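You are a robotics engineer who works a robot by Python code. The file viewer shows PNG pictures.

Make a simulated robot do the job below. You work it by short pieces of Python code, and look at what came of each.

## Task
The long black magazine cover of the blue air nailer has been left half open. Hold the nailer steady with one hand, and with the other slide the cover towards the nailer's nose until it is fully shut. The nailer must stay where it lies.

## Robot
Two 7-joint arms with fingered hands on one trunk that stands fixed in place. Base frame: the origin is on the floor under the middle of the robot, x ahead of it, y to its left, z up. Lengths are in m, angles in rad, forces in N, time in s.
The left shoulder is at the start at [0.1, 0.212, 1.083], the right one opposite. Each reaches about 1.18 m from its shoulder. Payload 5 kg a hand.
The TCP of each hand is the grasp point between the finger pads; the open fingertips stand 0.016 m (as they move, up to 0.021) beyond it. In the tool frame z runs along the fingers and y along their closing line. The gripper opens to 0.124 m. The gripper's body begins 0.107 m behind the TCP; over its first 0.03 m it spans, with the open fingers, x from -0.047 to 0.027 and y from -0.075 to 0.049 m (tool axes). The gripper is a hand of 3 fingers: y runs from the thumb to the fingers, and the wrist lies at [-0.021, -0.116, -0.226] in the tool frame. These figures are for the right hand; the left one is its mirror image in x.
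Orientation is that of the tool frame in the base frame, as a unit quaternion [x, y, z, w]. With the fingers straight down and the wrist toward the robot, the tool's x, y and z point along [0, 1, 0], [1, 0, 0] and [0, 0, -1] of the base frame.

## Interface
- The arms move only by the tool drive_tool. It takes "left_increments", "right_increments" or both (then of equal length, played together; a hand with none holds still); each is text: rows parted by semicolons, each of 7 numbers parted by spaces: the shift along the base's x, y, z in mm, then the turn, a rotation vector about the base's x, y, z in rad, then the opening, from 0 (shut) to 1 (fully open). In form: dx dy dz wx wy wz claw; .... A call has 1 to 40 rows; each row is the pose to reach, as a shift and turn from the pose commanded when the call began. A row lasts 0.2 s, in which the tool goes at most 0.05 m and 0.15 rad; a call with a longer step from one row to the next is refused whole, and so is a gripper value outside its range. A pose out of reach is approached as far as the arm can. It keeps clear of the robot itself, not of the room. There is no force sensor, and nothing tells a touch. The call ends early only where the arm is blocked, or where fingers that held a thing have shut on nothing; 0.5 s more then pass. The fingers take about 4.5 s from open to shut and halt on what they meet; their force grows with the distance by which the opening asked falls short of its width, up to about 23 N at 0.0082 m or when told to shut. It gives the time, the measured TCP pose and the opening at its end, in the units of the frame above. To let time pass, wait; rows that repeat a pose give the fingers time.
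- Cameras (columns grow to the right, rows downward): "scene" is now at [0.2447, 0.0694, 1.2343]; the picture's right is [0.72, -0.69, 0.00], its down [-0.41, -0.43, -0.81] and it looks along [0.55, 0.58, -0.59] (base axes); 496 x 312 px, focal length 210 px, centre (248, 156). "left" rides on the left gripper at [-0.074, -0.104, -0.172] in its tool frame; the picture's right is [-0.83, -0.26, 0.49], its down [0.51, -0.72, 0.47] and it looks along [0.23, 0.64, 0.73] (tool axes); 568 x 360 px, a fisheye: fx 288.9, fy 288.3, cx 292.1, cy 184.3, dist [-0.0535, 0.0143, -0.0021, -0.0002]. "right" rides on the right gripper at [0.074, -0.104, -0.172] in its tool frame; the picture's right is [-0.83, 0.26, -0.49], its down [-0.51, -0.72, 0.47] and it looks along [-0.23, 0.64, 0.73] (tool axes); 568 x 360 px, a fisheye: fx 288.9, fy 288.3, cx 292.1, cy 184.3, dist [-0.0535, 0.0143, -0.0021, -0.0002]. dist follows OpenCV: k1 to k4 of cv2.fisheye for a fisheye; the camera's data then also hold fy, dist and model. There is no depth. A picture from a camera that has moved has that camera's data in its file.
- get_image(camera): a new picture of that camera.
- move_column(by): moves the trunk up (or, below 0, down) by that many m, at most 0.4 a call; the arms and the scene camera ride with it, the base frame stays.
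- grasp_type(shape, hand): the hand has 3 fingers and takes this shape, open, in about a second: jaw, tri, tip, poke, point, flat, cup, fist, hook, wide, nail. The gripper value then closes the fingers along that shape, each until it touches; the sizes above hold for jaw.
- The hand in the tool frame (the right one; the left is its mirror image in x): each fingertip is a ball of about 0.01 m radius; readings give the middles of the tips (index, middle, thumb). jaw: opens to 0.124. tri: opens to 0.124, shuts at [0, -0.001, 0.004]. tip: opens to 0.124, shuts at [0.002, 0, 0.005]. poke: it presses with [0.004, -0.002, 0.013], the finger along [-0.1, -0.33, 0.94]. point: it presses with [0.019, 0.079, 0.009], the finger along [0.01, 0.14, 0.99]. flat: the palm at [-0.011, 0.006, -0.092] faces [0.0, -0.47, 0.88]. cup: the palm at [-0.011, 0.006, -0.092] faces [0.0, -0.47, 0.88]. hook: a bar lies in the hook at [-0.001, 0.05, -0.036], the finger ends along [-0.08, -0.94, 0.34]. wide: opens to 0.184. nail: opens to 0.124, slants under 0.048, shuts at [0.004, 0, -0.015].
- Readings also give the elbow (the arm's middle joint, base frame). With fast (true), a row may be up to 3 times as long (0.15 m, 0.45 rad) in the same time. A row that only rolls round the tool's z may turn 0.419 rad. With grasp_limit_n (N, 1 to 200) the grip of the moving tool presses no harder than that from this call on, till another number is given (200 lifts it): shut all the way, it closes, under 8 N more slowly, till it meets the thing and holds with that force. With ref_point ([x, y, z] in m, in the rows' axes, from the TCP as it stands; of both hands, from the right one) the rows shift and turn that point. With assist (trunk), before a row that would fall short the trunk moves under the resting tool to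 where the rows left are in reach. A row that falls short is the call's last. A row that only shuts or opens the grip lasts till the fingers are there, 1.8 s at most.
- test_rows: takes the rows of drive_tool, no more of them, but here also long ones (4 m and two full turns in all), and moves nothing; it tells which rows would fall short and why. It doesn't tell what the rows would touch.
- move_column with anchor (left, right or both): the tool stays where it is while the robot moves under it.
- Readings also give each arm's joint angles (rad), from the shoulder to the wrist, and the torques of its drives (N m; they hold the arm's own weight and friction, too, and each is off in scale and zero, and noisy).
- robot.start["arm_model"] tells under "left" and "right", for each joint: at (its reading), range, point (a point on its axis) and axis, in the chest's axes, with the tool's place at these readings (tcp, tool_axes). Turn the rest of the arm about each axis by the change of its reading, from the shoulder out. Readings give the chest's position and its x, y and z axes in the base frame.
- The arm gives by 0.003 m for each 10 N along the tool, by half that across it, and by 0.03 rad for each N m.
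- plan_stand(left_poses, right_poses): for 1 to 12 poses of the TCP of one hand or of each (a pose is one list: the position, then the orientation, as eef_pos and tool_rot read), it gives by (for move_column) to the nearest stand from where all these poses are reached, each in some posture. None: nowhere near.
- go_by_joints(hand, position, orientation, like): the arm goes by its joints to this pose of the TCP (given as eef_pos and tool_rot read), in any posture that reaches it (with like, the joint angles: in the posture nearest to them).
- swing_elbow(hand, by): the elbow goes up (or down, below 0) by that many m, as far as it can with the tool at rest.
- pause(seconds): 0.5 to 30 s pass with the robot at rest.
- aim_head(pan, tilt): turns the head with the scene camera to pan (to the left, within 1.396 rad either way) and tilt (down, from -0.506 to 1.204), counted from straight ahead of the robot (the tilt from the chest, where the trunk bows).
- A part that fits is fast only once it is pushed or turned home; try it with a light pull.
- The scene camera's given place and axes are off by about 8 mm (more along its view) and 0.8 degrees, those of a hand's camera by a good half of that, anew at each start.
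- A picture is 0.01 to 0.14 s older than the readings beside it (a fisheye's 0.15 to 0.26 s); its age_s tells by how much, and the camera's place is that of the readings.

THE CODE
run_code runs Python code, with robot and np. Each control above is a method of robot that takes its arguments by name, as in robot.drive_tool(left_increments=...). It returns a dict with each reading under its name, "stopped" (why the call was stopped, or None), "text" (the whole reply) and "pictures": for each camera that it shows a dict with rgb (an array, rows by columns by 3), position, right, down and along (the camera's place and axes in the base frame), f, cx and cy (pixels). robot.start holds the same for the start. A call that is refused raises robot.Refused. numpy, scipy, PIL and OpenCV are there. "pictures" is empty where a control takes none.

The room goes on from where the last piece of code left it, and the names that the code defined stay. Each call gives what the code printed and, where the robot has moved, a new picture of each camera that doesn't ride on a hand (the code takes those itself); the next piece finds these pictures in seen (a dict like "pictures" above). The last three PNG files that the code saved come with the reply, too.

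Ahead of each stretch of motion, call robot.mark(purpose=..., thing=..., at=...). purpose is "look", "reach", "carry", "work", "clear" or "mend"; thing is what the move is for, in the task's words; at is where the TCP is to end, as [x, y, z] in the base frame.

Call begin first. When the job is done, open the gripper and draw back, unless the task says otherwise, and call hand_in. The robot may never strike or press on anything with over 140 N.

Request:
begin()

```text
The code runs in /workdir/runs/start0.
time_s: 0.0
left_eef_pos: [0.4935, 0.6756, 1.1111]
left_tool_rot: [0.706, 0.708, 0.0, -0.001]
left_width: 0.1238
left_shape: jaw
left_fingertips: [[-0.0096, 0.0706, 0.004], [0.0157, 0.0711, 0.0043], [-0.0001, -0.0724, 0.0019]]
left_joint angles: [0.567, 1.299, 0.983, 1.843, 1.435, -1.864, 0.045]
left_joint torques: [17.14, 27.45, 3.56, 4.7, -0.04, 1.06, 0.01]
left_elbow: [0.1131, 0.6811, 0.9803]
right_eef_pos: [0.6656, 0.0046, 1.1074]
right_tool_rot: [0.707, 0.707, 0.001, 0.0]
right_width: 0.1237
right_shape: jaw
right_fingertips: [[0.0091, 0.0715, 0.0037], [-0.0159, 0.0713, 0.005], [0.0006, -0.0721, 0.0024]]
right_joint angles: [2.367, 0.534, -1.171, 2.023, -1.895, 1.864, -1.785]
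right_joint torques: [51.14, -1.98, 14.63, -2.67, -1.05, -0.52, 0.45]
right_elbow: [0.5196, -0.4271, 1.1648]
trunk travel left (down, up): [-0.272, 0.292]
chest position: [0.084, 0.0007, 1.0956]
chest axes: [[0.8057, 0.0003, -0.5923], [-0.0004, 1.0, 0.0], [0.5923, 0.0002, 0.8057]]
head pan, tilt: [0.81, 0.635]
at 0 s; pictures: scene
```

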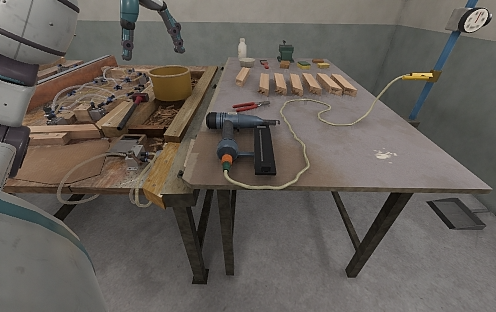

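```python
from PIL import Image
import cv2
s=robot.start
print({k:v for k,v in s.items() if k not in('pictures','text')})
def save(p,name,scale=3,crop=None):
    im=Image.fromarray(np.asarray(p['rgb']).astype(np.uint8))
    if crop: im=im.crop(crop)
    im=im.resize((im.width*scale,im.height*scale),Image.LANCZOS); im.save(name)
P0=s['pictures']['scene']
print({k:v for k,v in P0.items() if k!='rgb'})
save(P0,'scene.png',3)
save(P0,'scene_c.png',10,(185,90,315,200))
L0=robot.get_image(camera='left'); print(L0.keys())
L0=L0['pictures']['left']; print({k:v for k,v in L0.items() if k!='rgb'})
R0=robot.get_image(camera='right')['pictures']['right']; print({k:v for k,v in R0.items() if k!='rgb'})
Image.fromarray(np.vstack([L0['rgb'],R0['rgb']])).resize((1136,1440),Image.LANCZOS).save('hands.png')
```

```text
{'stopped': None, 'time_s': 0.0, 'left_eef_pos': [0.4935, 0.6756, 1.1111], 'left_tool_rot': [0.706, 0.708, 0.0, -0.001], 'left_width': 0.1238, 'left_shape': 'jaw', 'left_fingertips': [[-0.0096, 0.0706, 0.004], [0.0157, 0.0711, 0.0043], [-0.0001, -0.0724, 0.0019]], 'left_joint angles': [0.567, 1.299, 0.983, 1.843, 1.435, -1.864, 0.045], 'left_joint torques': [17.14, 27.45, 3.56, 4.7, -0.04, 1.06, 0.01], 'left_elbow': [0.1131, 0.6811, 0.9803], 'right_eef_pos': [0.6656, 0.0046, 1.1074], 'right_tool_rot': [0.707, 0.707, 0.001, 0.0], 'right_width': 0.1237, 'right_shape': 'jaw', 'right_fingertips': [[0.0091, 0.0715, 0.0037], [-0.0159, 0.0713, 0.005], [0.0006, -0.0721, 0.0024]], 'right_joint angles': [2.367, 0.534, -1.171, 2.023, -1.895, 1.864, -1.785], 'right_joint torques': [51.14, -1.98, 14.63, -2.67, -1.05, -0.52, 0.45], 'right_elbow': [0.5196, -0.4271, 1.1648], 'trunk travel left (down, up)': [-0.272, 0.292], 'chest position': [0.084, 0.0007, 1.0956], 'chest axes': [[0.8057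, 0.0003, -0.5923], [-0.0004, 1.0, 0.0], [0.5923, 0.0002, 0.8057]], 'head pan, tilt': [0.81, 0.635], 'arm_model': {'left': {'at': [0.56758, 1.29887, 0.98227, 1.84289, 1.43414, -1.86454, 0.04625], 'range': [[-1.15192, 2.96706], [-0.40143, 2.56563], [-2.56563, 2.56563], [0.03491, 2.51327], [-2.86234, 2.86234], [-2.00713, 2.00713], [-3.00197, 3.00197]], 'point': [[0.02, 0.1279, 0.0], [0.02, 0.2117, 0.0], [0.0407, 0.35, -0.0325], [0.0904, 0.6806, -0.0733], [0.0954, 0.7099, 0.0694], [0.0945, 0.6967, 0.3694], [0.1472, 0.6967, 0.3536]], 'axis': [[0.0, -1.0, 0.0], [0.8432, 0.0, 0.5376], [-0.1443, -0.9633, 0.2264], [0.9888, -0.1491, -0.0038], [0.0028, 0.0438, -0.999], [-0.0129, -0.999, -0.0438], [-0.9579, -0.0002, 0.2872]], 'slides': [False, False, False, False, False, False, False], 'tcp': [0.3214, 0.6754, 0.2563], 'tool_axes': [[-0.0003, 1.0, -0.0004], [0.8058, 0.0005, 0.5922], [0.5922, -0.0001, -0.8058]]}, 'right': {'at': [2.36632, 0.53442, -1.17112, 2.02301, -1.8963, 1.86314, -1.78565], 'range': [[-1.15192, 2.96706], [-0.40143, 2.56563], [-2.56563, 2.56563], [0.03491, 2.51327], [-2.86234, 2.86234], [-2.00713, 2.00713], [-3.00197, 3.00197]], 'point': [[0.02, -0.128, 0.0], [0.02, -0.2117, 0.0], [0.1064, -0.2848, 0.0882], [0.31, -0.427, 0.3158], [0.2994, -0.2988, 0.3845], [0.234, -0.0178, 0.4679], [0.2867, -0.0178, 0.4522]], 'axis': [[0.0, -1.0, 0.0], [0.7142, 0.0, -0.7], [0.6023, -0.5094, 0.6146], [-0.7966, -0.3349, 0.5032], [-0.2178, 0.9356, 0.2779], [-0.2795, 0.213, -0.9362], [0.9582, 0.0, -0.2861]], 'slides': [False, False, False, False, False, False, False], 'tcp': [0.461, 0.0035, 0.355], 'tool_axes': [[-0.0001, 1.0, -0.0002], [0.8051, 0.0002, 0.5931], [0.5931, -0.0002, -0.8051]]}}}
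{'position': array([0.2447, 0.0694, 1.2343]), 'right': array([ 0.7246, -0.6892,  0.    ]), 'down': array([-0.4089, -0.4299, -0.805 ]), 'along': array([ 0.5548,  0.5833, -0.5933]), 'f': 210.3, 'cx': 248.0, 'cy': 156.0, 'age_s': 0.033}
dict_keys(['stopped', 'text', 'taken', 'pictures'])
{'position': array([0.3899, 0.6011, 1.2838]), 'right': array([-0.2612, -0.8312, -0.4908]), 'down': array([-0.723 ,  0.5054, -0.4711]), 'along': array([ 0.6396,  0.2317, -0.733 ]), 'f': 288.9, 'cx': 292.1, 'cy': 184.3, 'fy': 288.3, 'dist': array([-0.0535,  0.0143, -0.0021, -0.0002]), 'model': 'fisheye', 'age_s': 0.161}
{'position': array([0.5604, 0.0769, 1.2802]), 'right': array([ 0.2631, -0.8293,  0.493 ]), 'down': array([-0.7204, -0.5088, -0.4713]), 'along': array([ 0.6417, -0.2312, -0.7313]), 'f': 288.9, 'cx': 292.1, 'cy': 184.3, 'fy': 288.3, 'dist': array([-0.0535,  0.0143, -0.0021, -0.0002]), 'model': 'fisheye', 'age_s': 0.231}
at 0 s; pictures: scene.png, scene_c.png, hands.png
```

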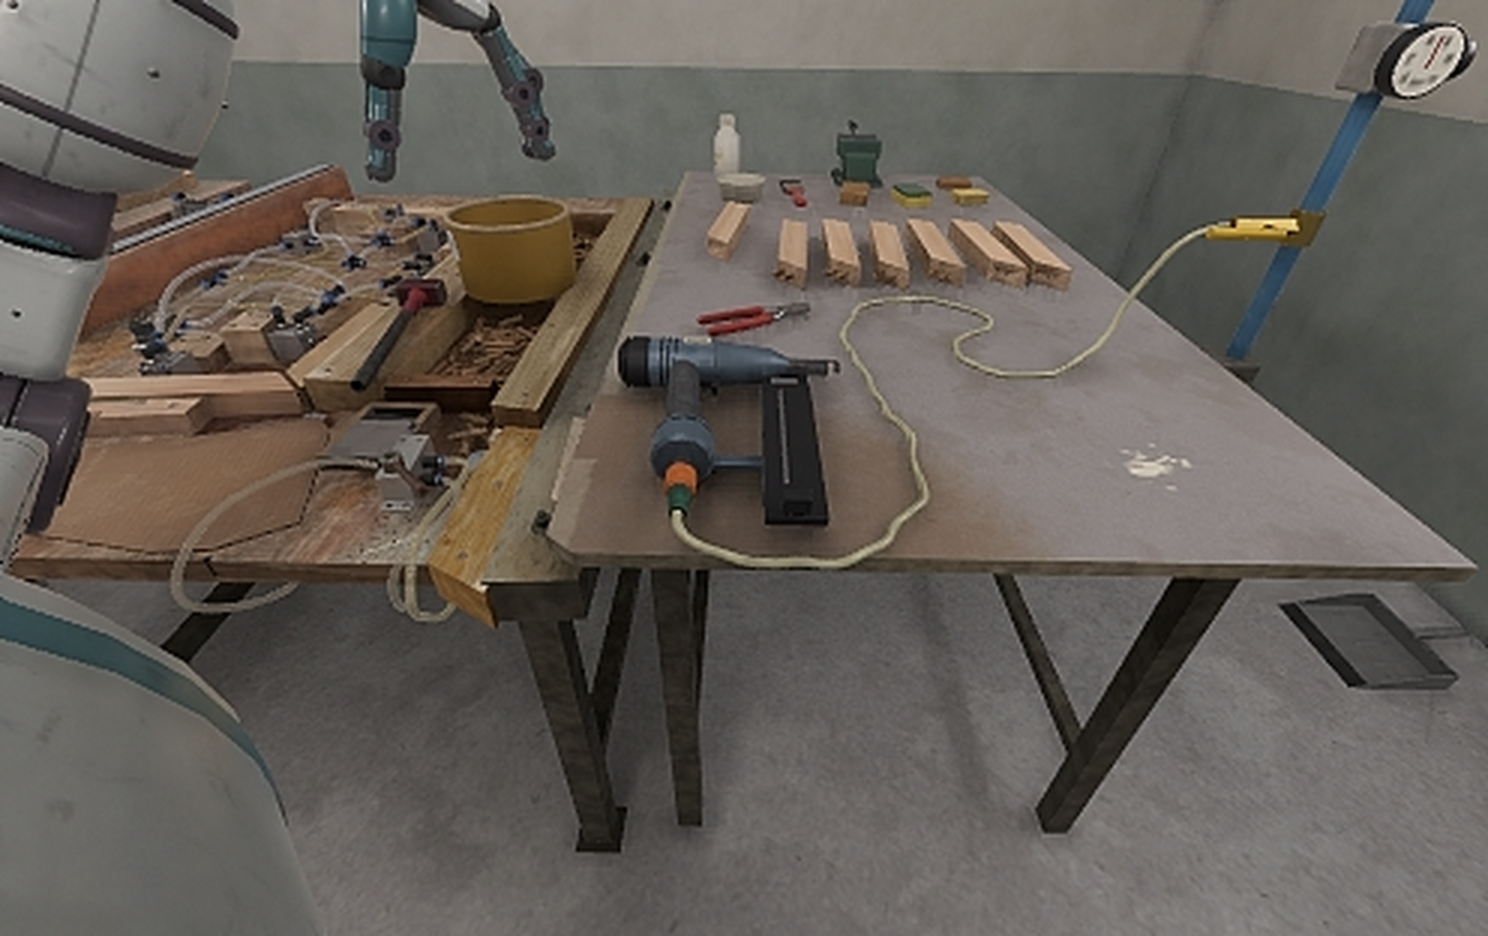

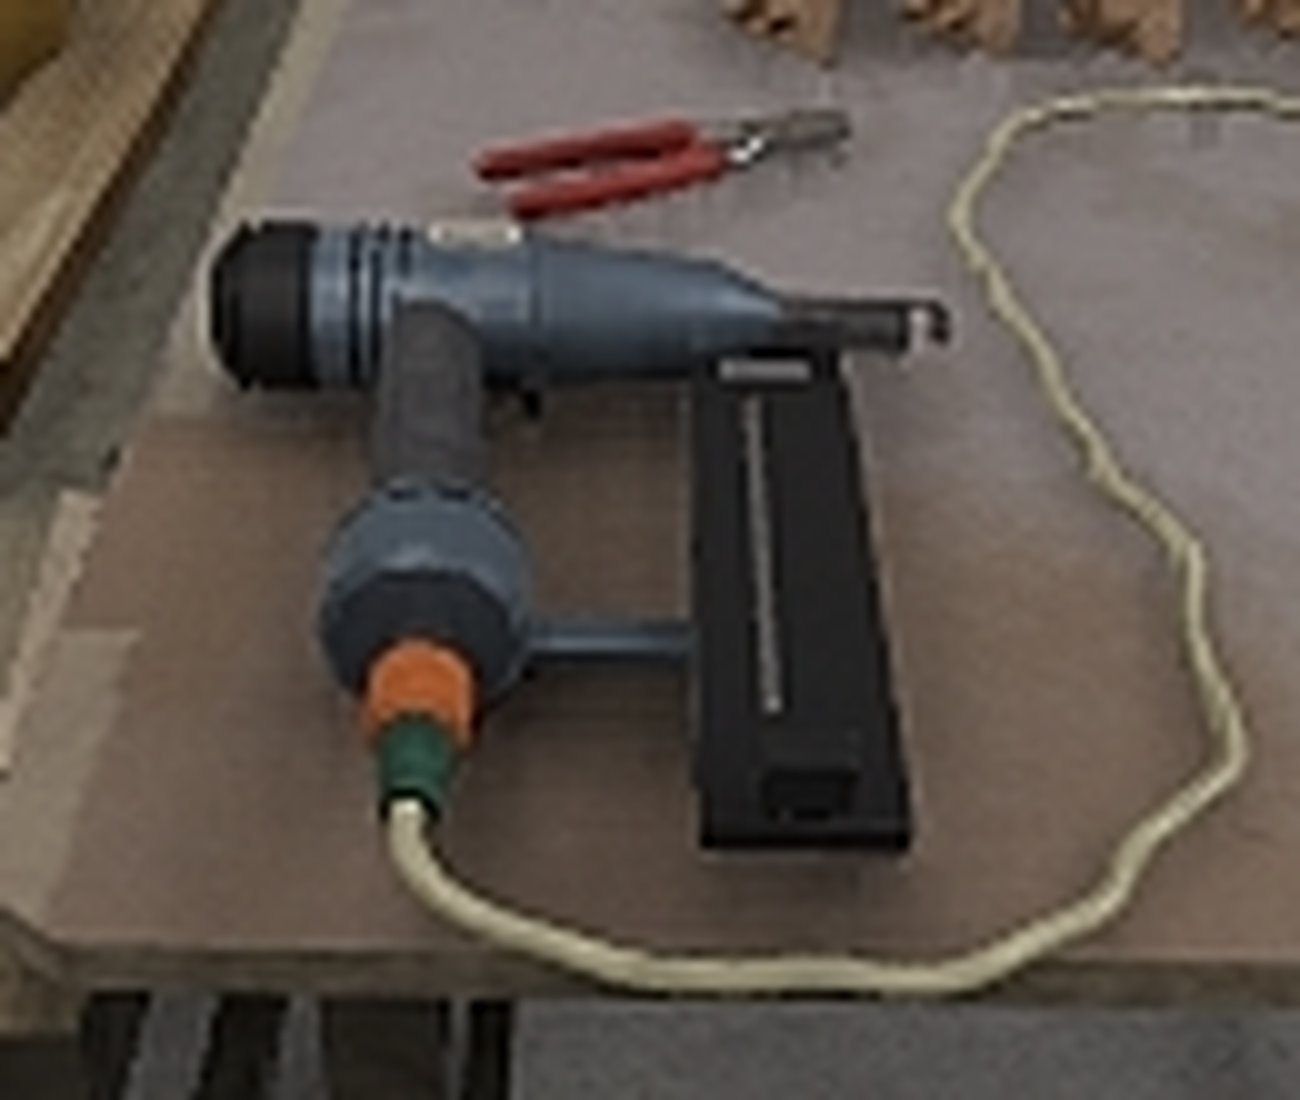

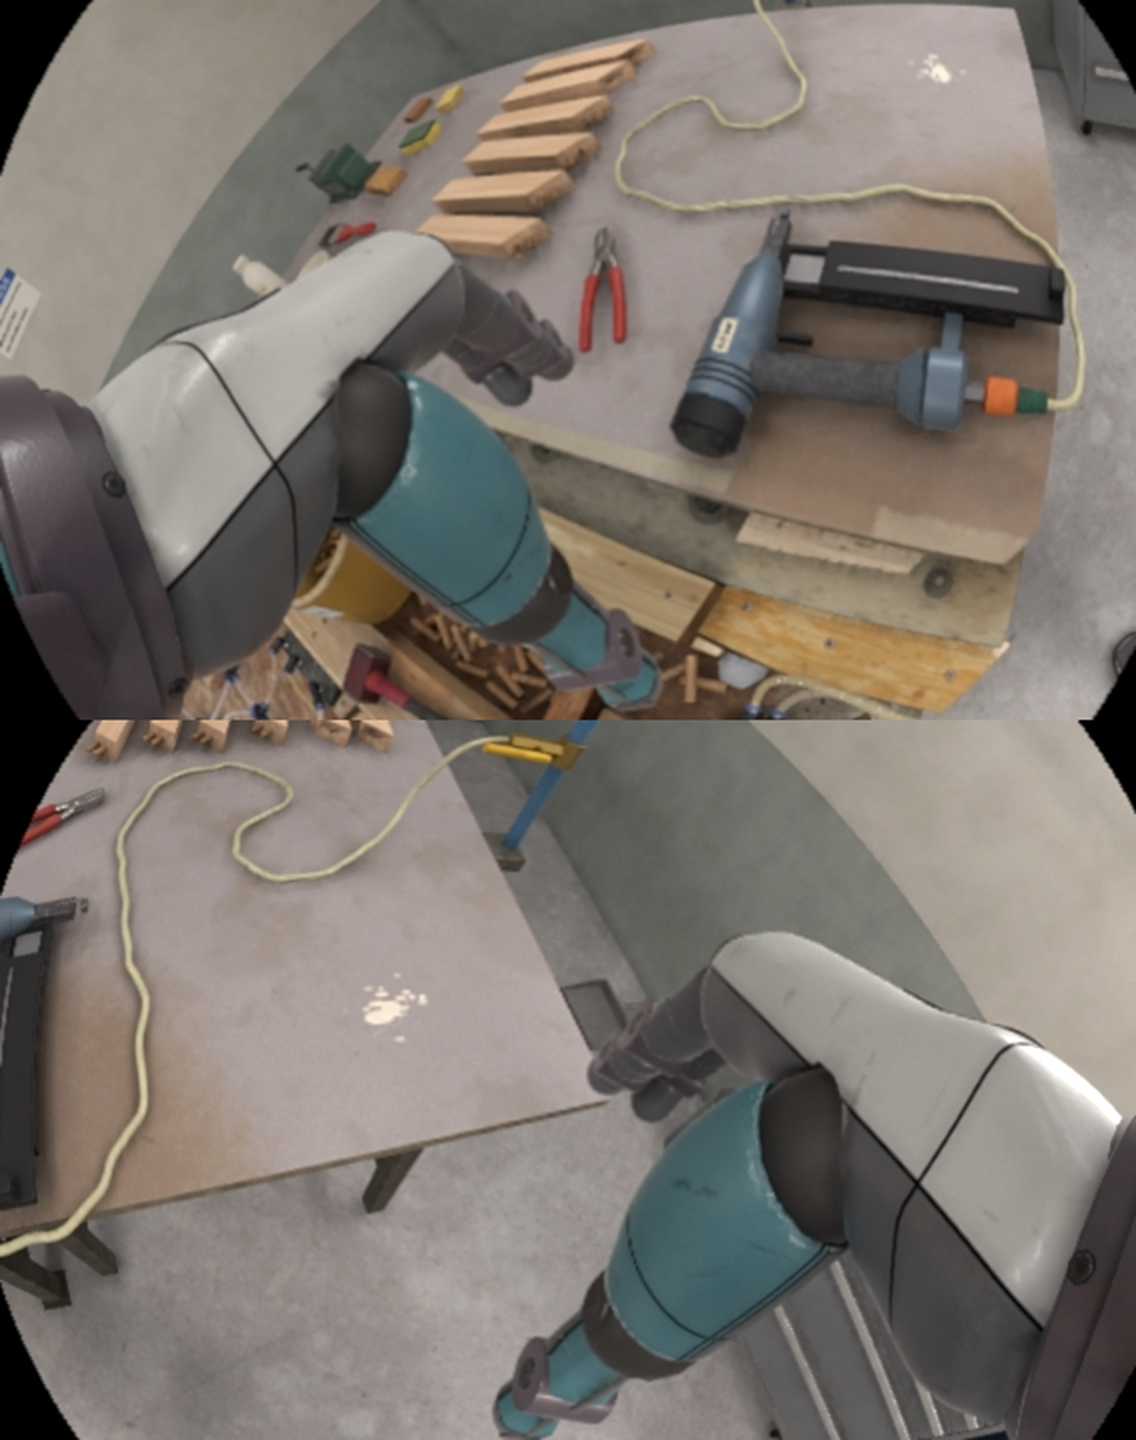

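```python
def save(p,name,scale=3,crop=None,gamma=1.0):
    a=np.asarray(p['rgb']).astype(float)/255
    a=(a**gamma*255).astype(np.uint8)
    im=Image.fromarray(a)
    if crop: im=im.crop(crop)
    im=im.resize((im.width*scale,im.height*scale),Image.BICUBIC); im.save(name)
save(L0,'l.png',7,(330,90,555,240),0.6)
save(R0,'r.png',7,(0,75,100,280),0.6)
save(P0,'s.png',12,(195,100,295,195),0.55)
```

```text
at 0 s; pictures: l.png, r.png, s.png
```

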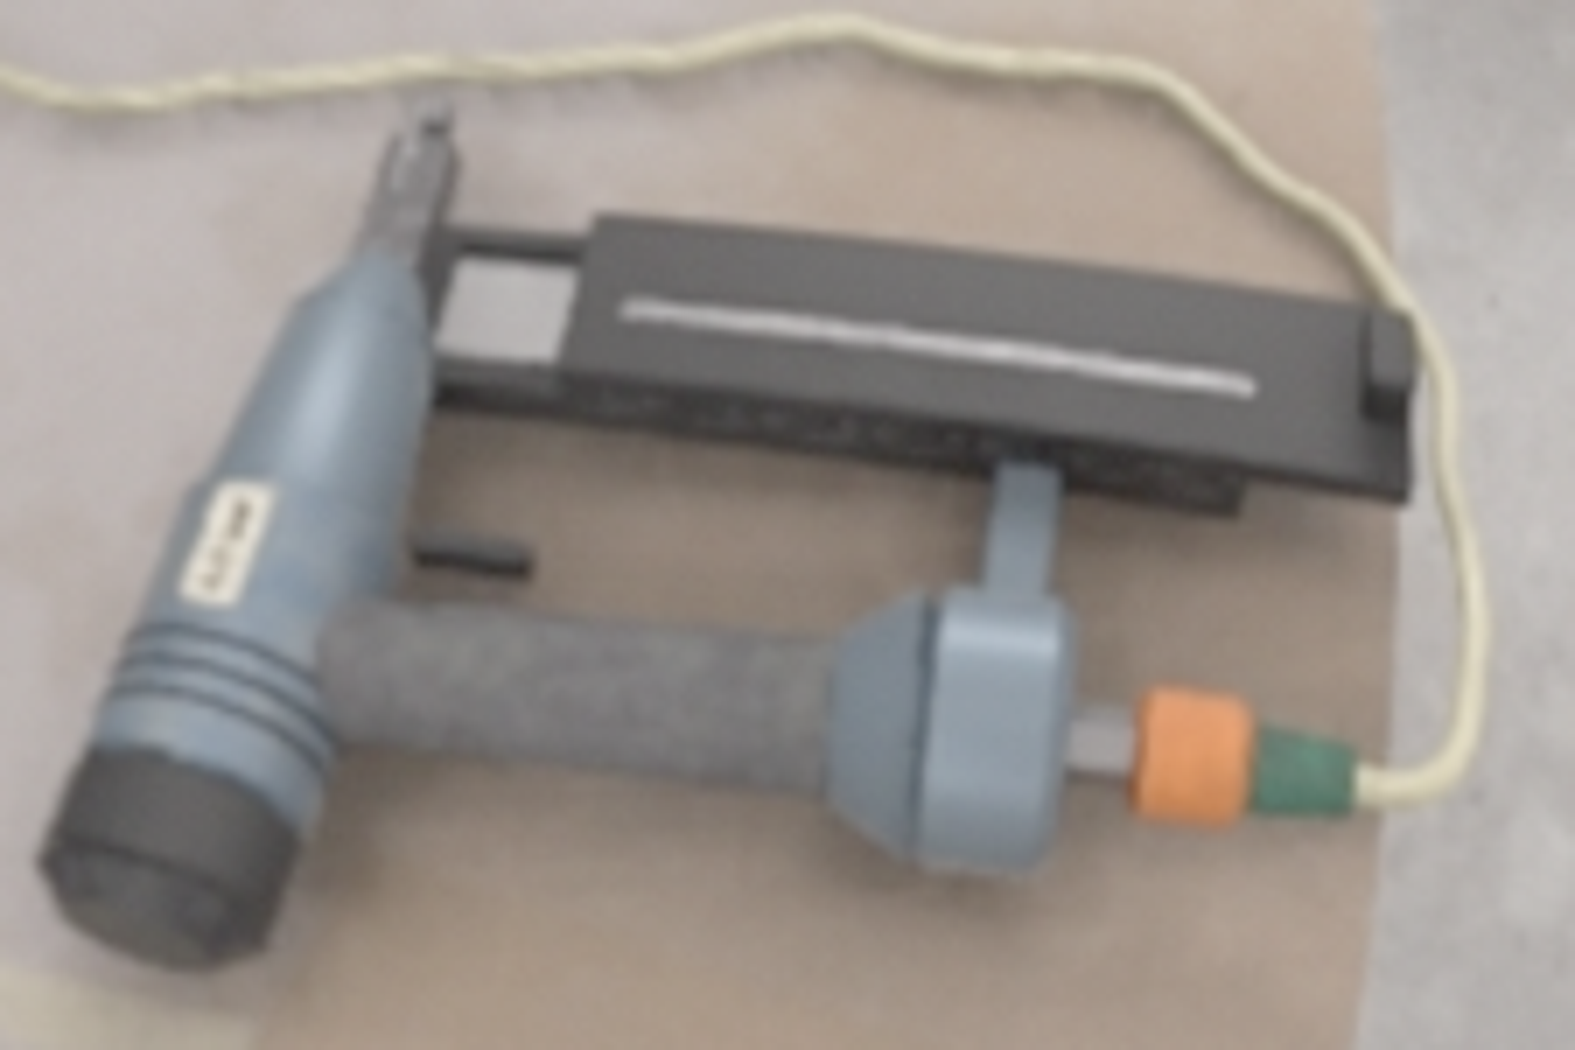

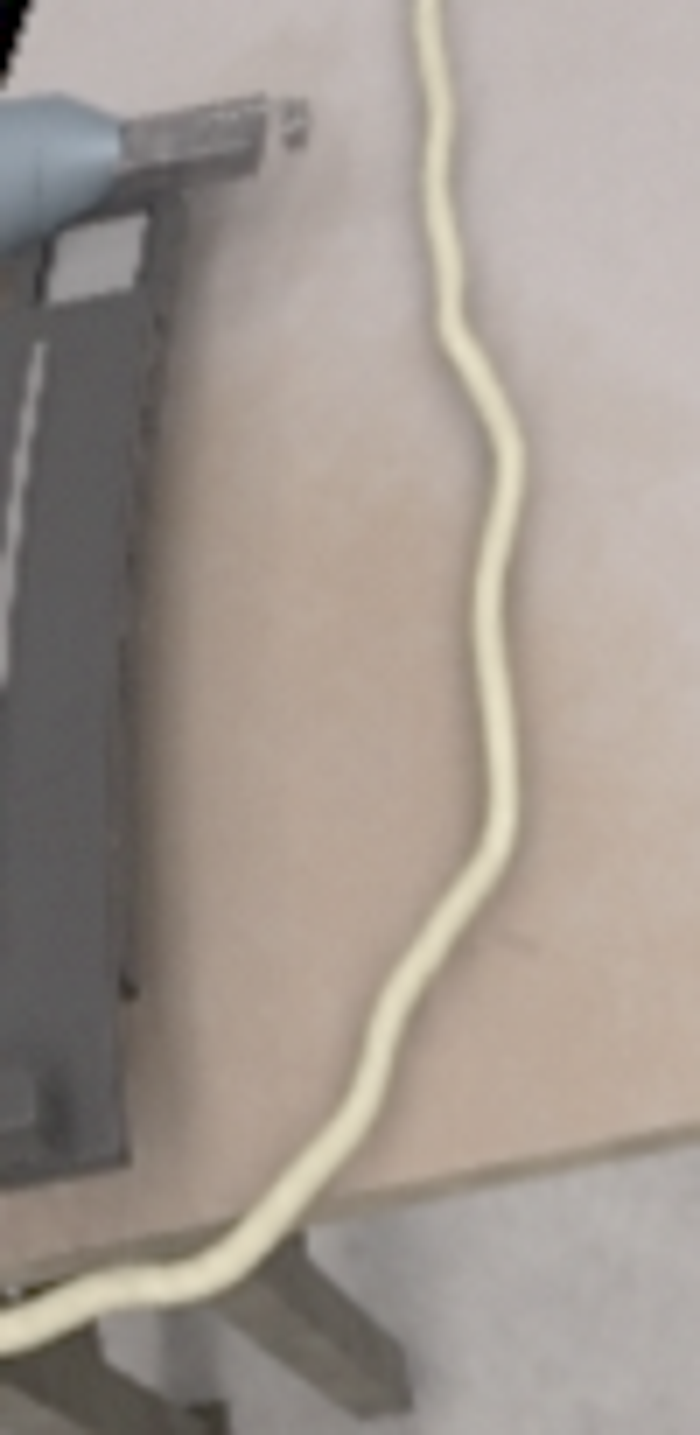

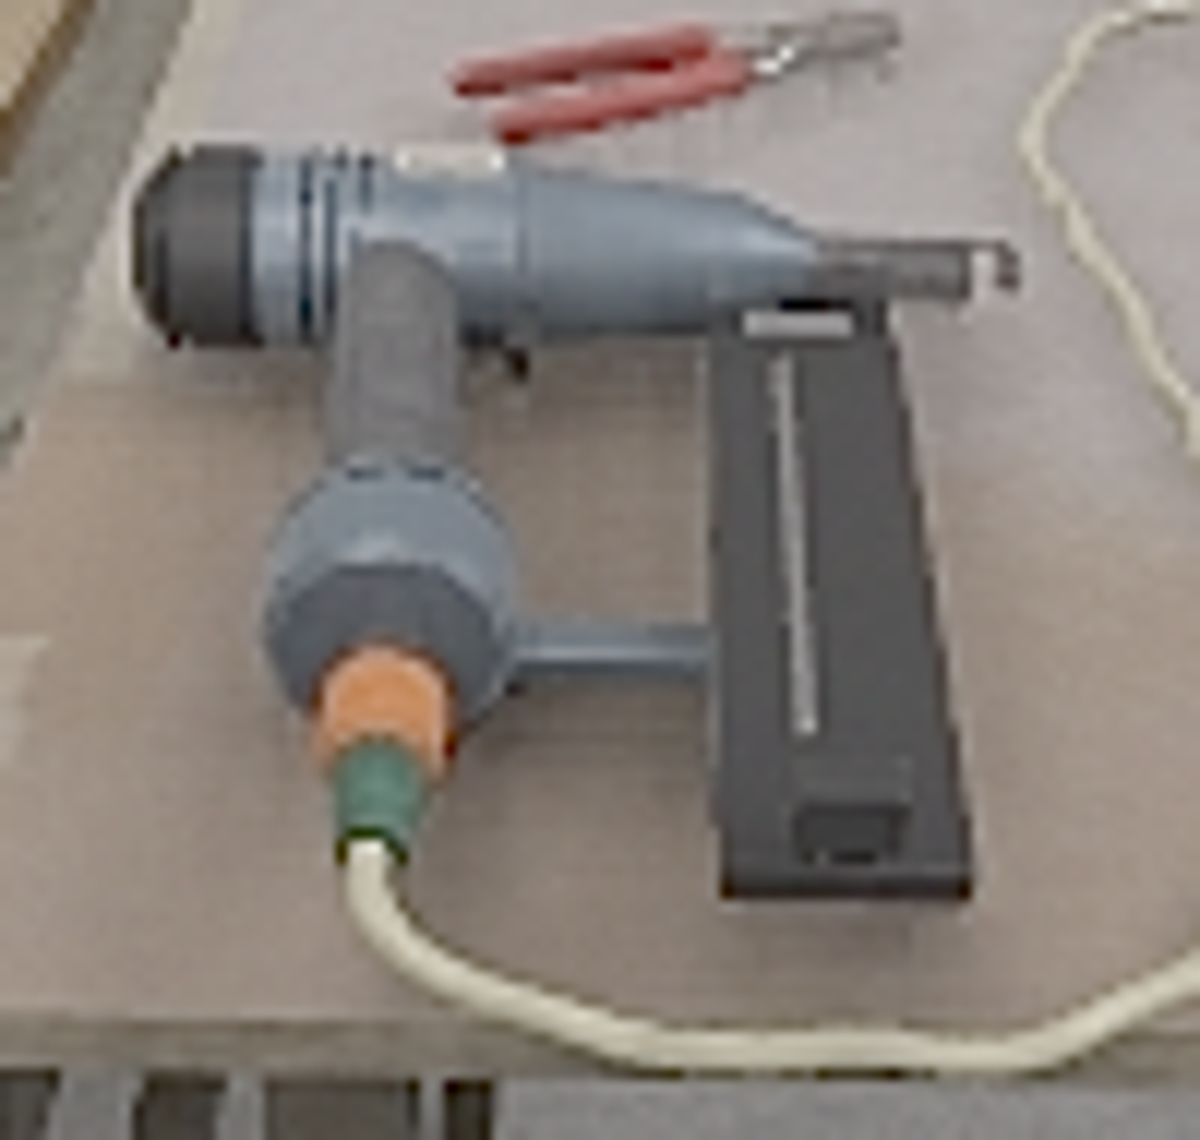

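```python
def ray(p,u,v):
    if p.get('model')=='fisheye':
        x=(u-p['cx'])/p['f']; y=(v-p['cy'])/p['fy']; rd=np.hypot(x,y); k=p['dist']; th=rd
        for _ in range(30):
            th=rd/(1+k[0]*th**2+k[1]*th**4+k[2]*th**6+k[3]*th**8)
        d=np.array([x/rd*np.sin(th),y/rd*np.sin(th),np.cos(th)])
    else:
        d=np.array([(u-p['cx'])/p['f'],(v-p['cy'])/p['f'],1.0])
    w=d[0]*np.array(p['right'])+d[1]*np.array(p['down'])+d[2]*np.array(p['along'])
    return np.array(p['position']),w/np.linalg.norm(w)
def proj(p,X):
    d=np.array(X)-p['position']; x,y,z=d@p['right'],d@p['down'],d@p['along']
    if p.get('model')=='fisheye':
        r=np.hypot(x,y); th=np.arctan2(r,z); k=p['dist']; rd=th*(1+k[0]*th**2+k[1]*th**4+k[2]*th**6+k[3]*th**8)
        return np.array([p['cx']+p['f']*rd*x/r,p['cy']+p['fy']*rd*y/r])
    return np.array([p['cx']+p['f']*x/z,p['cy']+p['f']*y/z])
def tri(obs):
    A=np.zeros((3,3));b=np.zeros(3)
    for p,(u,v) in obs:
        o,d=ray(p,u,v);M=np.eye(3)-np.outer(d,d);A+=M;b+=M@o
    X=np.linalg.solve(A,b)
    return X,[np.round(proj(p,X)-np.array(uv),1) for p,uv in obs]
def onz(p,uv,z):
    o,d=ray(p,*uv);return o+d*(z-o[2])/d[2]
l=lambda x,y:(L0,(330+x/7-.5,90+y/7-.5))
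r=lambda x,y:(R0,(0+x/7-.5,75+y/7-.5))
sc=lambda x,y:(P0,(195+x/12,100+y/12))
pts={
'stripe front':[l(622,308),r(40,343),sc(780,358)],
'stripe rear':[l(1254,386),sc(808,733)],
'cover rear near':[l(1408,488),sc(722,875)],
'cover rear far':[r(125,1155),sc(972,875)],
'cover front far':[l(596,213),r(160,290),sc(895,338)],
'nails front far':[l(458,259),r(148,213),sc(850,312)],
'nose tip':[l(432,112),r(295,122),sc(1005,262)],
'label':[l(228,542),sc(450,160)],
'orange':[l(1195,757),sc(385,718)],
'green end':[l(1355,783),sc(370,850)],
'trigger tip':[l(530,560),sc(520,365)],
'strut at mag':[l(1030,465),sc(712,638)],
'tab top':[l(1398,350),sc(852,780)],
'spot':[(L0,(936/2,70/2)),(R0,(386/2,(1011-720)/2)),(P0,(1150/3,467/3))],
'corner':[(L0,(1014/2,9/2)),(P0,(1478/3,567/3))],
'plier1':[(L0,(586/2,349/2)),sc(450,82)],
'plier2':[(L0,(620/2,341/2)),sc(492,128)],
}
T={}
for k,o in pts.items():
    X,e=tri(o);T[k]=X;print(k,np.round(X,4),e)
```

```text
stripe front [0.6878 0.4789 0.8873] [array([ 0.6, -1.6]), array([-1.1, -3.9]), array([-0.2,  2.4])]
stripe rear [0.5729 0.3638 0.8905] [array([-0.6, -2.5]), array([-1.2,  1. ])]
cover rear near [0.53   0.3471 0.886 ] [array([-0.5, -2. ]), array([-1.1,  0.8])]
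cover rear far [0.5596 0.2955 0.8969] [array([-3.6, -2.7]), array([2., 2.])]
cover front far [0.7224 0.4656 0.8834] [array([ 0.3, -1.9]), array([-2. , -4.3]), array([0.2, 3. ])]
nails front far [0.7417 0.5013 0.8724] [array([ 0.5, -1.5]), array([-1.1, -3.7]), array([-0.1,  2.4])]
nose tip [0.7877 0.4805 0.8795] [array([ 0.2, -1.6]), array([-1.3, -3.5]), array([0.1, 2.5])]
label [0.6688 0.5975 0.918 ] [array([-0.6, -2.3]), array([-0.8,  0.7])]
orange [0.5114 0.4364 0.8875] [array([-0.6, -2.5]), array([-1.2,  0.8])]
green end [0.4842 0.4068 0.8836] [array([-0.4, -1.8]), array([-0.9,  0.5])]
trigger tip [0.6424 0.5377 0.8856] [array([-0.5, -1.9]), array([-0.7,  0.6])]
strut at mag [0.5977 0.4185 0.8755] [array([-0.6, -2.5]), array([-1.1,  0.9])]
tab top [0.5522 0.3337 0.9055] [array([-0.8, -3.1]), array([-1.6,  1.3])]
spot [0.9001 0.1566 0.8457] [array([ 0.3, -1.6]), array([-1.6, -3.5]), array([-0.1,  2.7])]
corner [ 0.9436 -0.0795  0.8495] [array([-0.6, -2.1]), array([-2.6,  2. ])]
plier1 [0.7724 0.722  0.8732] [array([-0.3, -1.3]), array([-0.5,  0.4])]
plier2 [0.7615 0.6877 0.87  ] [array([-0.4, -1.6]), array([-0.6,  0.5])]
at 0 s; pictures: none, as the robot has not moved
```

```python
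from scipy.spatial.transform import Rotation as Rot
from PIL import ImageDraw
def tips(st,h):
    R=Rot.from_quat(st[h+'_tool_rot']);return R.apply(st[h+'_fingertips'])+np.array(st[h+'_eef_pos'])
def overlay(p,name,scale,crop,balls=(),lines=(),gamma=0.7):
    a=(np.asarray(p['rgb']).astype(float)/255)**gamma*255
    im=Image.fromarray(a.astype(np.uint8)).crop(crop); im=im.resize((im.width*scale,im.height*scale),Image.BICUBIC)
    d=ImageDraw.Draw(im); off=0.5 if p.get('model')=='fisheye' else 0
    f=lambda X:(proj(p,X)+off-np.array(crop[:2]))*scale
    for X,rad in balls:
        c=f(X); rr=p['f']*rad/np.linalg.norm(X-p['position'])*scale
        d.ellipse([c[0]-rr,c[1]-rr,c[0]+rr,c[1]+rr],outline=(255,0,0))
    for A,B in lines:
        q=[tuple(f(np.array(A)*(1-t)+np.array(B)*t)) for t in np.linspace(0,1,12)]
        d.line(q,fill=(0,255,0))
    im.save(name)
overlay(P0,'a.png',12,(105,10,200,75),[(t,.01) for t in tips(s,'left')])
overlay(L0,'b.png',5,(200,120,360,360),[(t,.01) for t in tips(s,'left')])
overlay(R0,'c.png',5,(230,120,390,360),[(t,.01) for t in tips(s,'right')])
def Rdown(yaw):
    y=np.array([np.cos(yaw),np.sin(yaw),0]);z=np.array([0,0,-1.]);return Rot.from_matrix(np.c_[np.cross(y,z),y,z])
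RL=Rdown(-np.pi/4);RR=Rdown(np.pi/4)
print(robot.plan_stand(left_poses=[[0.6,0.525,0.885]+list(RL.as_quat()),[0.6,0.525,0.98]+list(RL.as_quat())],right_poses=[[0.552,0.334,0.9]+list(RR.as_quat()),[0.585,0.367,0.9]+list(RR.as_quat()),[0.552,0.334,0.98]+list(RR.as_quat())])['text'])
def fmt(rows): return '; '.join(' '.join('%.4f'%v for v in r_) for r_ in rows)
def path(p0,R0_,g0,p1,R1,g1,n,ease=True):
    w=(R1*R0_.inv()).as_rotvec();rows=[]
    for i in range(1,n+1):
        t=i/n; e=(0.5-0.5*np.cos(np.pi*t)) if ease else t
        rows.append(list((np.array(p1)-p0)*1000*e)+list(w*e)+[g0+(g1-g0)*t])
    return rows
pl=np.array(s['left_eef_pos']);pr=np.array(s['right_eef_pos'])
ql=Rot.from_quat(s['left_tool_rot']);qr=Rot.from_quat(s['right_tool_rot'])
print(robot.test_rows(left_increments=fmt(path(pl,ql,1,[0.6,0.525,0.885],RL,.55,16)),right_increments=fmt(path(pr,qr,1,[0.552,0.334,0.9],RR,.35,16)))['text'])
```

```text
by: 0.0
every row is in reach
left fingertips at the last pose, as now bent (base frame): [[0.644, 0.468, 0.881], [0.662, 0.486, 0.88], [0.55, 0.576, 0.883]]
right fingertips at the last pose, as now bent (base frame): [[0.595, 0.389, 0.896], [0.614, 0.373, 0.895], [0.501, 0.282, 0.899]]
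at 0 s; pictures: scene, a.png, b.png, c.png
```

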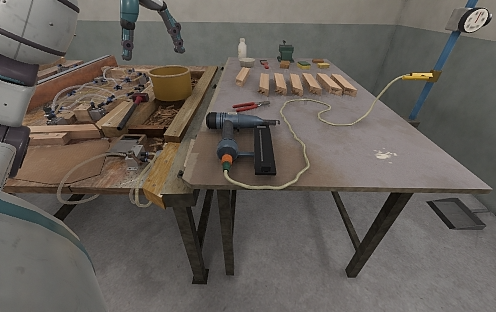

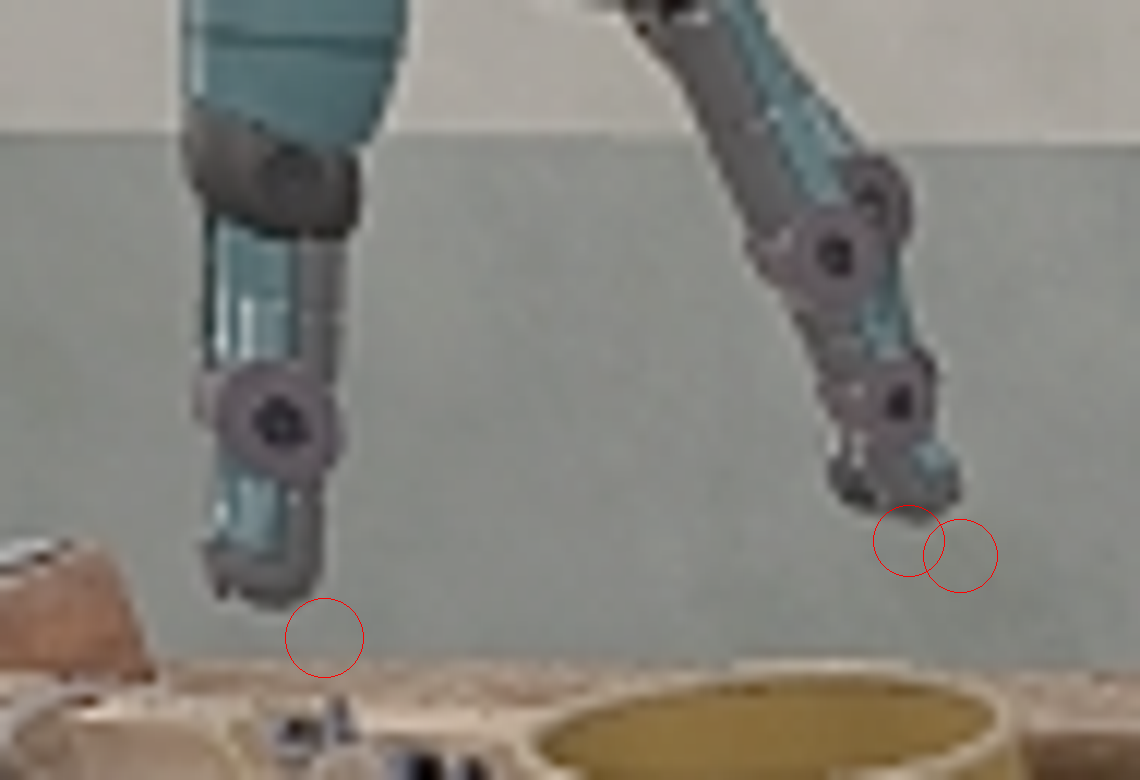

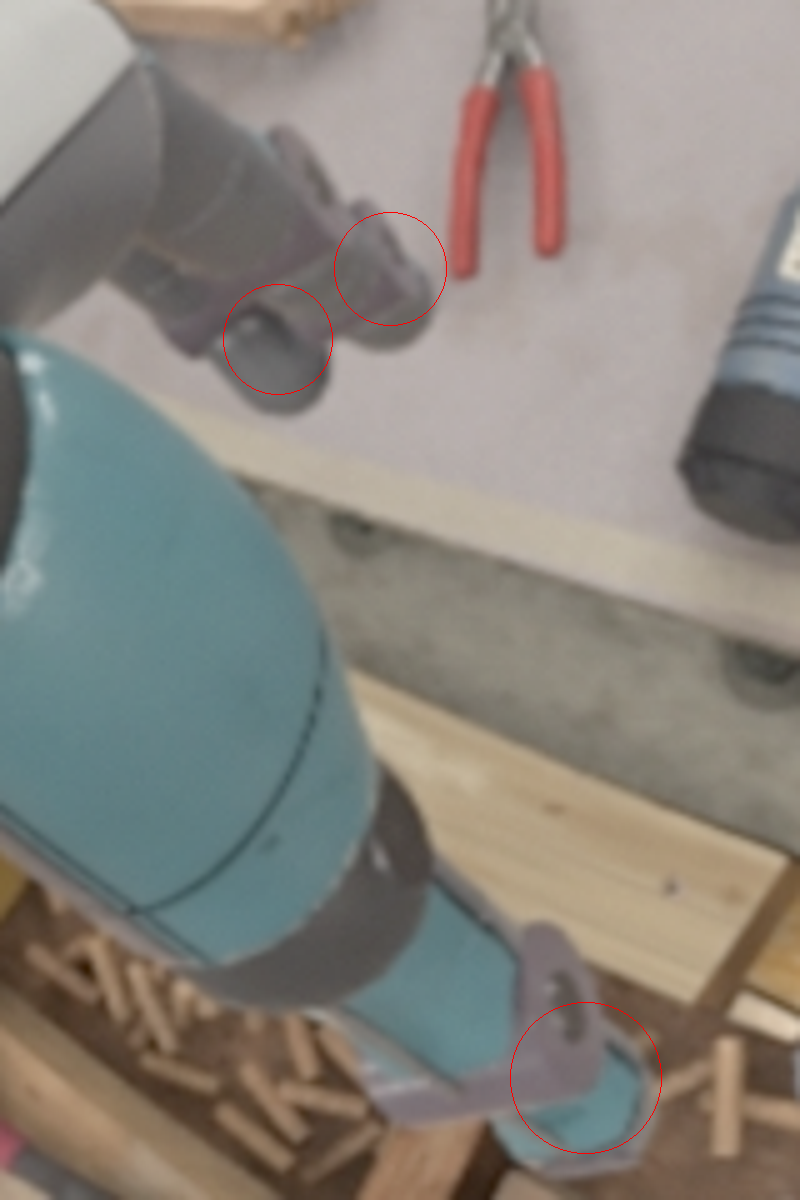

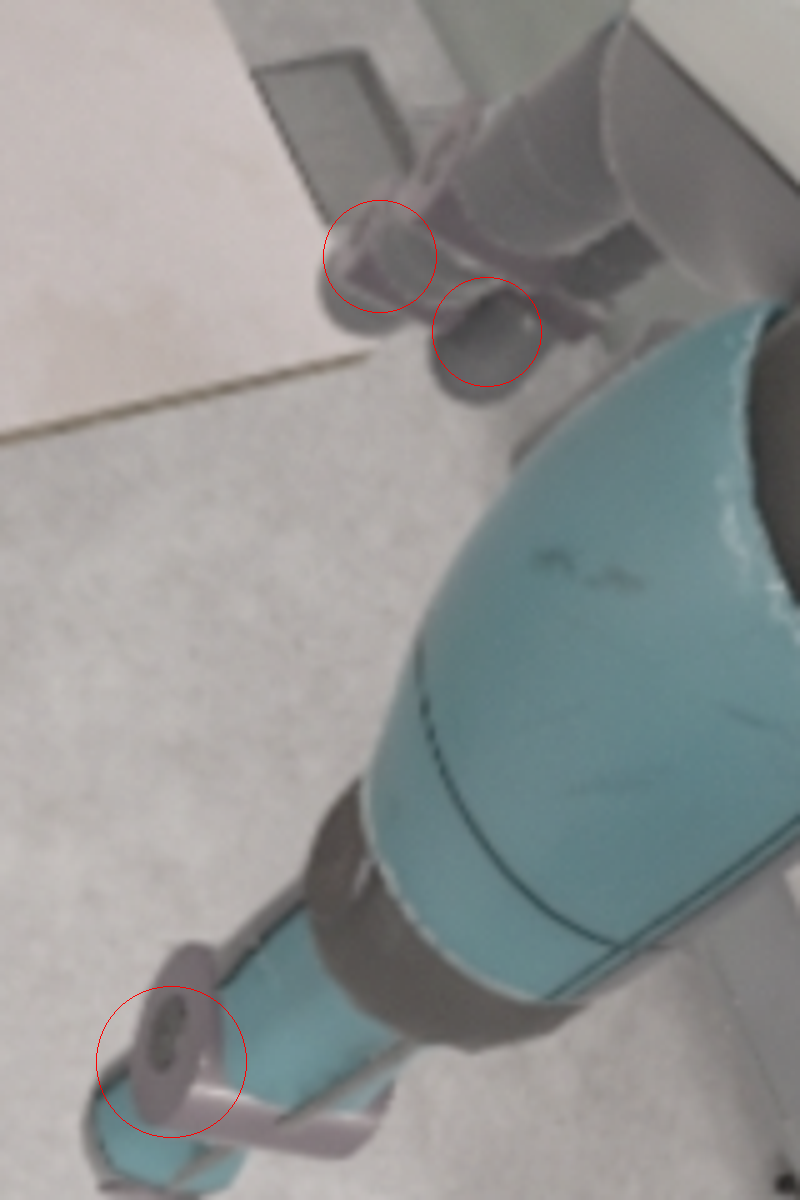

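```python
AM=s['arm_model']
def fk(h,q,st):
    m=AM[h];R=np.eye(3);t=np.zeros(3);P=[];Ax=[]
    for i in range(7):
        p=np.array(m['point'][i]);a=np.array(m['axis'][i]);a=a/np.linalg.norm(a)
        P.append(R@p+t);Ax.append(R@a)
        Ri=Rot.from_rotvec(a*(q[i]-m['at'][i])).as_matrix()
        t=t+R@(p-Ri@p);R=R@Ri
    C=np.array(st['chest axes']).T;c=np.array(st['chest position'])
    tcp=C@(R@np.array(m['tcp'])+t)+c;Rt=C@R@np.array(m['tool_axes']).T
    return tcp,Rt,np.array([C@p+c for p in P]),np.array([C@a for a in Ax])
def jac(h,q,st):
    tcp,Rt,P,Ax=fk(h,q,st);return np.vstack([np.cross(Ax,tcp-P).T,Ax.T]),tcp,Rt,P
def ik(h,q,p,R,st,it=200):
    q=np.array(q,float);rg=np.array(AM[h]['range'])
    for _ in range(it):
        J,tcp,Rt,P=jac(h,q,st)
        e=np.r_[np.array(p)-tcp,(R*Rot.from_matrix(Rt).inv()).as_rotvec()]
        n=np.linalg.norm(e)
        if n<1e-5:break
        q=np.clip(q+np.linalg.pinv(J)@(e*min(1,0.03/n)),rg[:,0],rg[:,1])
    return q,n
np.set_printoptions(precision=3,suppress=True,linewidth=160)
for h,R,p in(('left',RL,[0.6,0.525,0.885]),('right',RR,[0.552,0.334,0.9])):
    q0=s[h+'_joint angles'];print(h,fk(h,q0,s)[2])
    for dz in(0.1,0):
        q0,n=ik(h,q0,np.array(p)+[0,0,dz],R,s);print(q0,n,'\n',fk(h,q0,s)[2][3:])
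    for sg in(1,-1):
        q=q0.copy();prev=None
        for k in range(24):
            J=jac(h,q,s)[0];nv=np.linalg.svd(J)[2][-1]
            if prev is None: nv*=sg*np.sign(nv[2])
            elif nv@prev<0: nv=-nv
            prev=nv;q,n=ik(h,q+0.1*nv,p,R,s)
            if k%4==3: print(sg,q,round(n,4),fk(h,q,s)[2][3],fk(h,q,s)[2][4])
for nm,uv,z in(('bench edge1',(50/3,563/3),.85),('bench edge2',(430/3,567/3),.85),('clamp',(385/3,430/3),.9),('table edge',(570/3,556/3),.85),('table edge',(1000/3,562/3),.85),('pot base',(520/3,300/3),.87)):
    print(nm,onz(P0,uv,z))
```

```text
left [[0.1   0.129 1.084]
 [0.1   0.212 1.084]
 [0.097 0.351 1.045]
 [0.113 0.681 0.983]
 [0.202 0.711 1.095]
 [0.379 0.697 1.337]
 [0.412 0.697 1.293]]
[ 0.559  1.455  0.452  1.857  1.878 -1.396 -0.496] 8.947309433326565e-08 
 [[0.129 0.689 1.042]
 [0.265 0.692 1.096]
 [0.533 0.622 1.21 ]
 [0.557 0.599 1.167]]
[ 0.483  1.313  0.426  1.893  1.741 -1.348 -0.547] 1.2138545306866833e-07 
 [[0.116 0.679 0.973]
 [0.256 0.684 1.013]
 [0.533 0.622 1.11 ]
 [0.557 0.599 1.067]]
1 [ 0.193  1.417  0.616  1.893  1.832 -1.223 -0.575] 0.0 [0.104 0.688 1.024] [0.247 0.691 1.049]
1 [-0.106  1.46   0.866  1.893  1.879 -1.164 -0.594] 0.0 [0.1   0.691 1.049] [0.244 0.693 1.068]
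1 [-0.401  1.48   1.131  1.893  1.909 -1.128 -0.607] 0.0 [0.098 0.692 1.065] [0.243 0.693 1.079]
1 [-0.693  1.488  1.401  1.893  1.932 -1.101 -0.618] 0.0 [0.097 0.692 1.077] [0.242 0.693 1.088]
1 [-0.985  1.488  1.673  1.893  1.954 -1.077 -0.628] 0.0 [0.096 0.692 1.088] [0.242 0.693 1.095]
1 [-1.152  1.486  1.828  1.893  1.967 -1.063 -0.635] 0.0 [0.096 0.692 1.094] [0.242 0.693 1.1  ]
-1 [ 0.71   1.128  0.373  1.893  1.599 -1.562 -0.525] 0.0 [0.148 0.65  0.894] [0.279 0.663 0.956]
-1 [ 0.877  0.917  0.413  1.893  1.438 -1.806 -0.538] 0.0 [0.199 0.601 0.82 ] [0.316 0.628 0.904]
-1 [ 0.998  0.744  0.476  1.893  1.29  -2.007 -0.582] 0.0 [0.251 0.549 0.777] [0.353 0.591 0.872]
-1 [ 0.998  0.744  0.476  1.893  1.29  -2.007 -0.582] 0.0 [0.251 0.549 0.777] [0.353 0.591 0.872]
-1 [ 0.998  0.744  0.476  1.893  1.29  -2.007 -0.582] 0.0 [0.251 0.549 0.777] [0.353 0.591 0.872]
-1 [ 0.998  0.744  0.476  1.893  1.29  -2.007 -0.582] 0.0 [0.251 0.549 0.777] [0.353 0.591 0.872]
right [[ 0.1   -0.127  1.084]
 [ 0.1   -0.211  1.084]
 [ 0.222 -0.284  1.104]
 [ 0.521 -0.426  1.167]
 [ 0.553 -0.298  1.228]
 [ 0.549 -0.017  1.334]
 [ 0.583 -0.017  1.29 ]]
[ 2.25   0.012 -1.303  1.862 -2.011  1.491 -2.103] 3.8009557441655144e-08 
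 [[ 0.578 -0.182  1.115]
 [ 0.572 -0.041  1.153]
 [ 0.485  0.237  1.226]
 [ 0.509  0.26   1.182]]
[ 2.139  0.032 -1.426  1.906 -2.155  1.416 -2.059] 1.376375321273667e-08 
 [[ 0.579 -0.191  1.057]
 [ 0.572 -0.047  1.079]
 [ 0.485  0.237  1.126]
 [ 0.509  0.26   1.082]]
1 [ 1.923 -0.02  -1.248  1.906 -2.299  1.606 -2.205] 0.0 [ 0.562 -0.167  0.962] [ 0.56 -0.03  1.01]
1 [ 1.721 -0.106 -1.087  1.906 -2.47   1.768 -2.377] 0.0 [ 0.526 -0.129  0.879] [ 0.534 -0.002  0.951]
1 [ 1.537 -0.218 -0.948  1.906 -2.668  1.892 -2.576] 0.0 [ 0.475 -0.079  0.815] [0.498 0.034 0.905]
1 [ 1.389 -0.333 -0.843  1.906 -2.862  1.965 -2.771] 0.0 [ 0.421 -0.029  0.777] [0.459 0.069 0.878]
1 [ 1.389 -0.333 -0.843  1.906 -2.862  1.965 -2.771] 0.0 [ 0.421 -0.029  0.777] [0.459 0.069 0.878]
1 [ 1.389 -0.333 -0.843  1.906 -2.862  1.965 -2.771] 0.0 [ 0.421 -0.029  0.777] [0.459 0.069 0.878]
-1 [ 2.363  0.043 -1.613  1.906 -2.032  1.206 -1.935] 0.0 [ 0.574 -0.196  1.158] [ 0.569 -0.05   1.151]
-1 [ 2.588  0.013 -1.8    1.906 -1.926  0.982 -1.826] 0.0 [ 0.547 -0.182  1.255] [ 0.55  -0.04   1.221]
-1 [ 2.807 -0.06  -1.978  1.906 -1.832  0.745 -1.727] 0.0 [ 0.5   -0.15   1.342] [ 0.516 -0.017  1.283]
-1 [ 2.967 -0.141 -2.103  1.906 -1.766  0.559 -1.656] 0.0 [ 0.452 -0.113  1.395] [0.481 0.009 1.321]
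-1 [ 2.967 -0.141 -2.103  1.906 -1.766  0.559 -1.656] 0.0 [ 0.452 -0.113  1.395] [0.481 0.009 1.321]
-1 [ 2.967 -0.141 -2.103  1.906 -1.766  0.559 -1.656] 0.0 [ 0.452 -0.113  1.395] [0.481 0.009 1.321]
bench edge1 [0.081 0.756 0.85 ]
bench edge2 [0.314 0.528 0.85 ]
clamp [0.347 0.684 0.9  ]
table edge [0.407 0.458 0.85 ]
table edge [0.669 0.198 0.85 ]
pot base [0.635 0.975 0.87 ]
at 0 s; pictures: none, as the robot has not moved
```

```python
pL1=np.array([0.600,0.525,0.975]);pR1=np.array([0.552,0.334,0.975])
robot.mark(purpose="reach",thing="the nailer's handle (left hand) and the magazine cover's tab (right hand)",at=[0.600,0.525,0.885])
r1=robot.drive_tool(left_increments=fmt(path(pl,ql,1,pL1,RL,.55,16)),right_increments=fmt(path(pr,qr,1,pR1,RR,.33,16)))
print(r1['text'])
L1=robot.get_image(camera='left')['pictures']['left'];R1=robot.get_image(camera='right')['pictures']['right'];P1=robot.get_image(camera='scene')['pictures']['scene']
save(L1,'l.png',3,None,.7);save(R1,'r.png',3,None,.7);save(P1,'s.png',3,None,.7)
```

```text
time_s: 3.7
left_eef_pos: [0.6003, 0.5243, 0.974]
left_tool_rot: [0.924, 0.382, 0.0, 0.002]
left_width: 0.0676
left_shape: jaw
left_fingertips: [[-0.008, 0.042, 0.0049], [0.0156, 0.0442, 0.0049], [0.0006, -0.0445, 0.0045]]
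left_joint angles: [0.579, 1.428, 0.429, 1.859, 1.857, -1.401, -0.503]
left_joint torques: [25.66, 24.36, 7.35, 2.01, 0.61, 0.95, 0.18]
left_elbow: [0.1276, 0.684, 1.0285]
right_eef_pos: [0.5531, 0.3333, 0.974]
right_tool_rot: [0.381, 0.925, -0.002, 0.001]
right_width: 0.0413
right_shape: jaw
right_fingertips: [[0.008, 0.0289, 0.0047], [-0.0146, 0.0307, 0.0052], [0.0006, -0.0318, 0.0041]]
right_joint angles: [2.302, 0.033, -1.403, 1.874, -1.99, 1.395, -2.058]
right_joint torques: [50.43, 1.43, 17.56, 0.58, -0.95, -0.9, 0.43]
right_elbow: [0.5771, -0.1933, 1.1373]
left joints allow a turn about the tool's z of: [2.618, -3.316]
right joints allow a turn about the tool's z of: [2.269, -0.698]
trunk travel left (down, up): [-0.272, 0.292]
chest position: [0.0839, -0.0003, 1.0967]
chest axes: [[0.8061, 0.0, -0.5917], [0.0, 1.0, 0.0], [0.5917, 0.0, 0.8061]]
head pan, tilt: [0.81, 0.635]
at 4 s; pictures: scene, l.png, r.png, s.png
```

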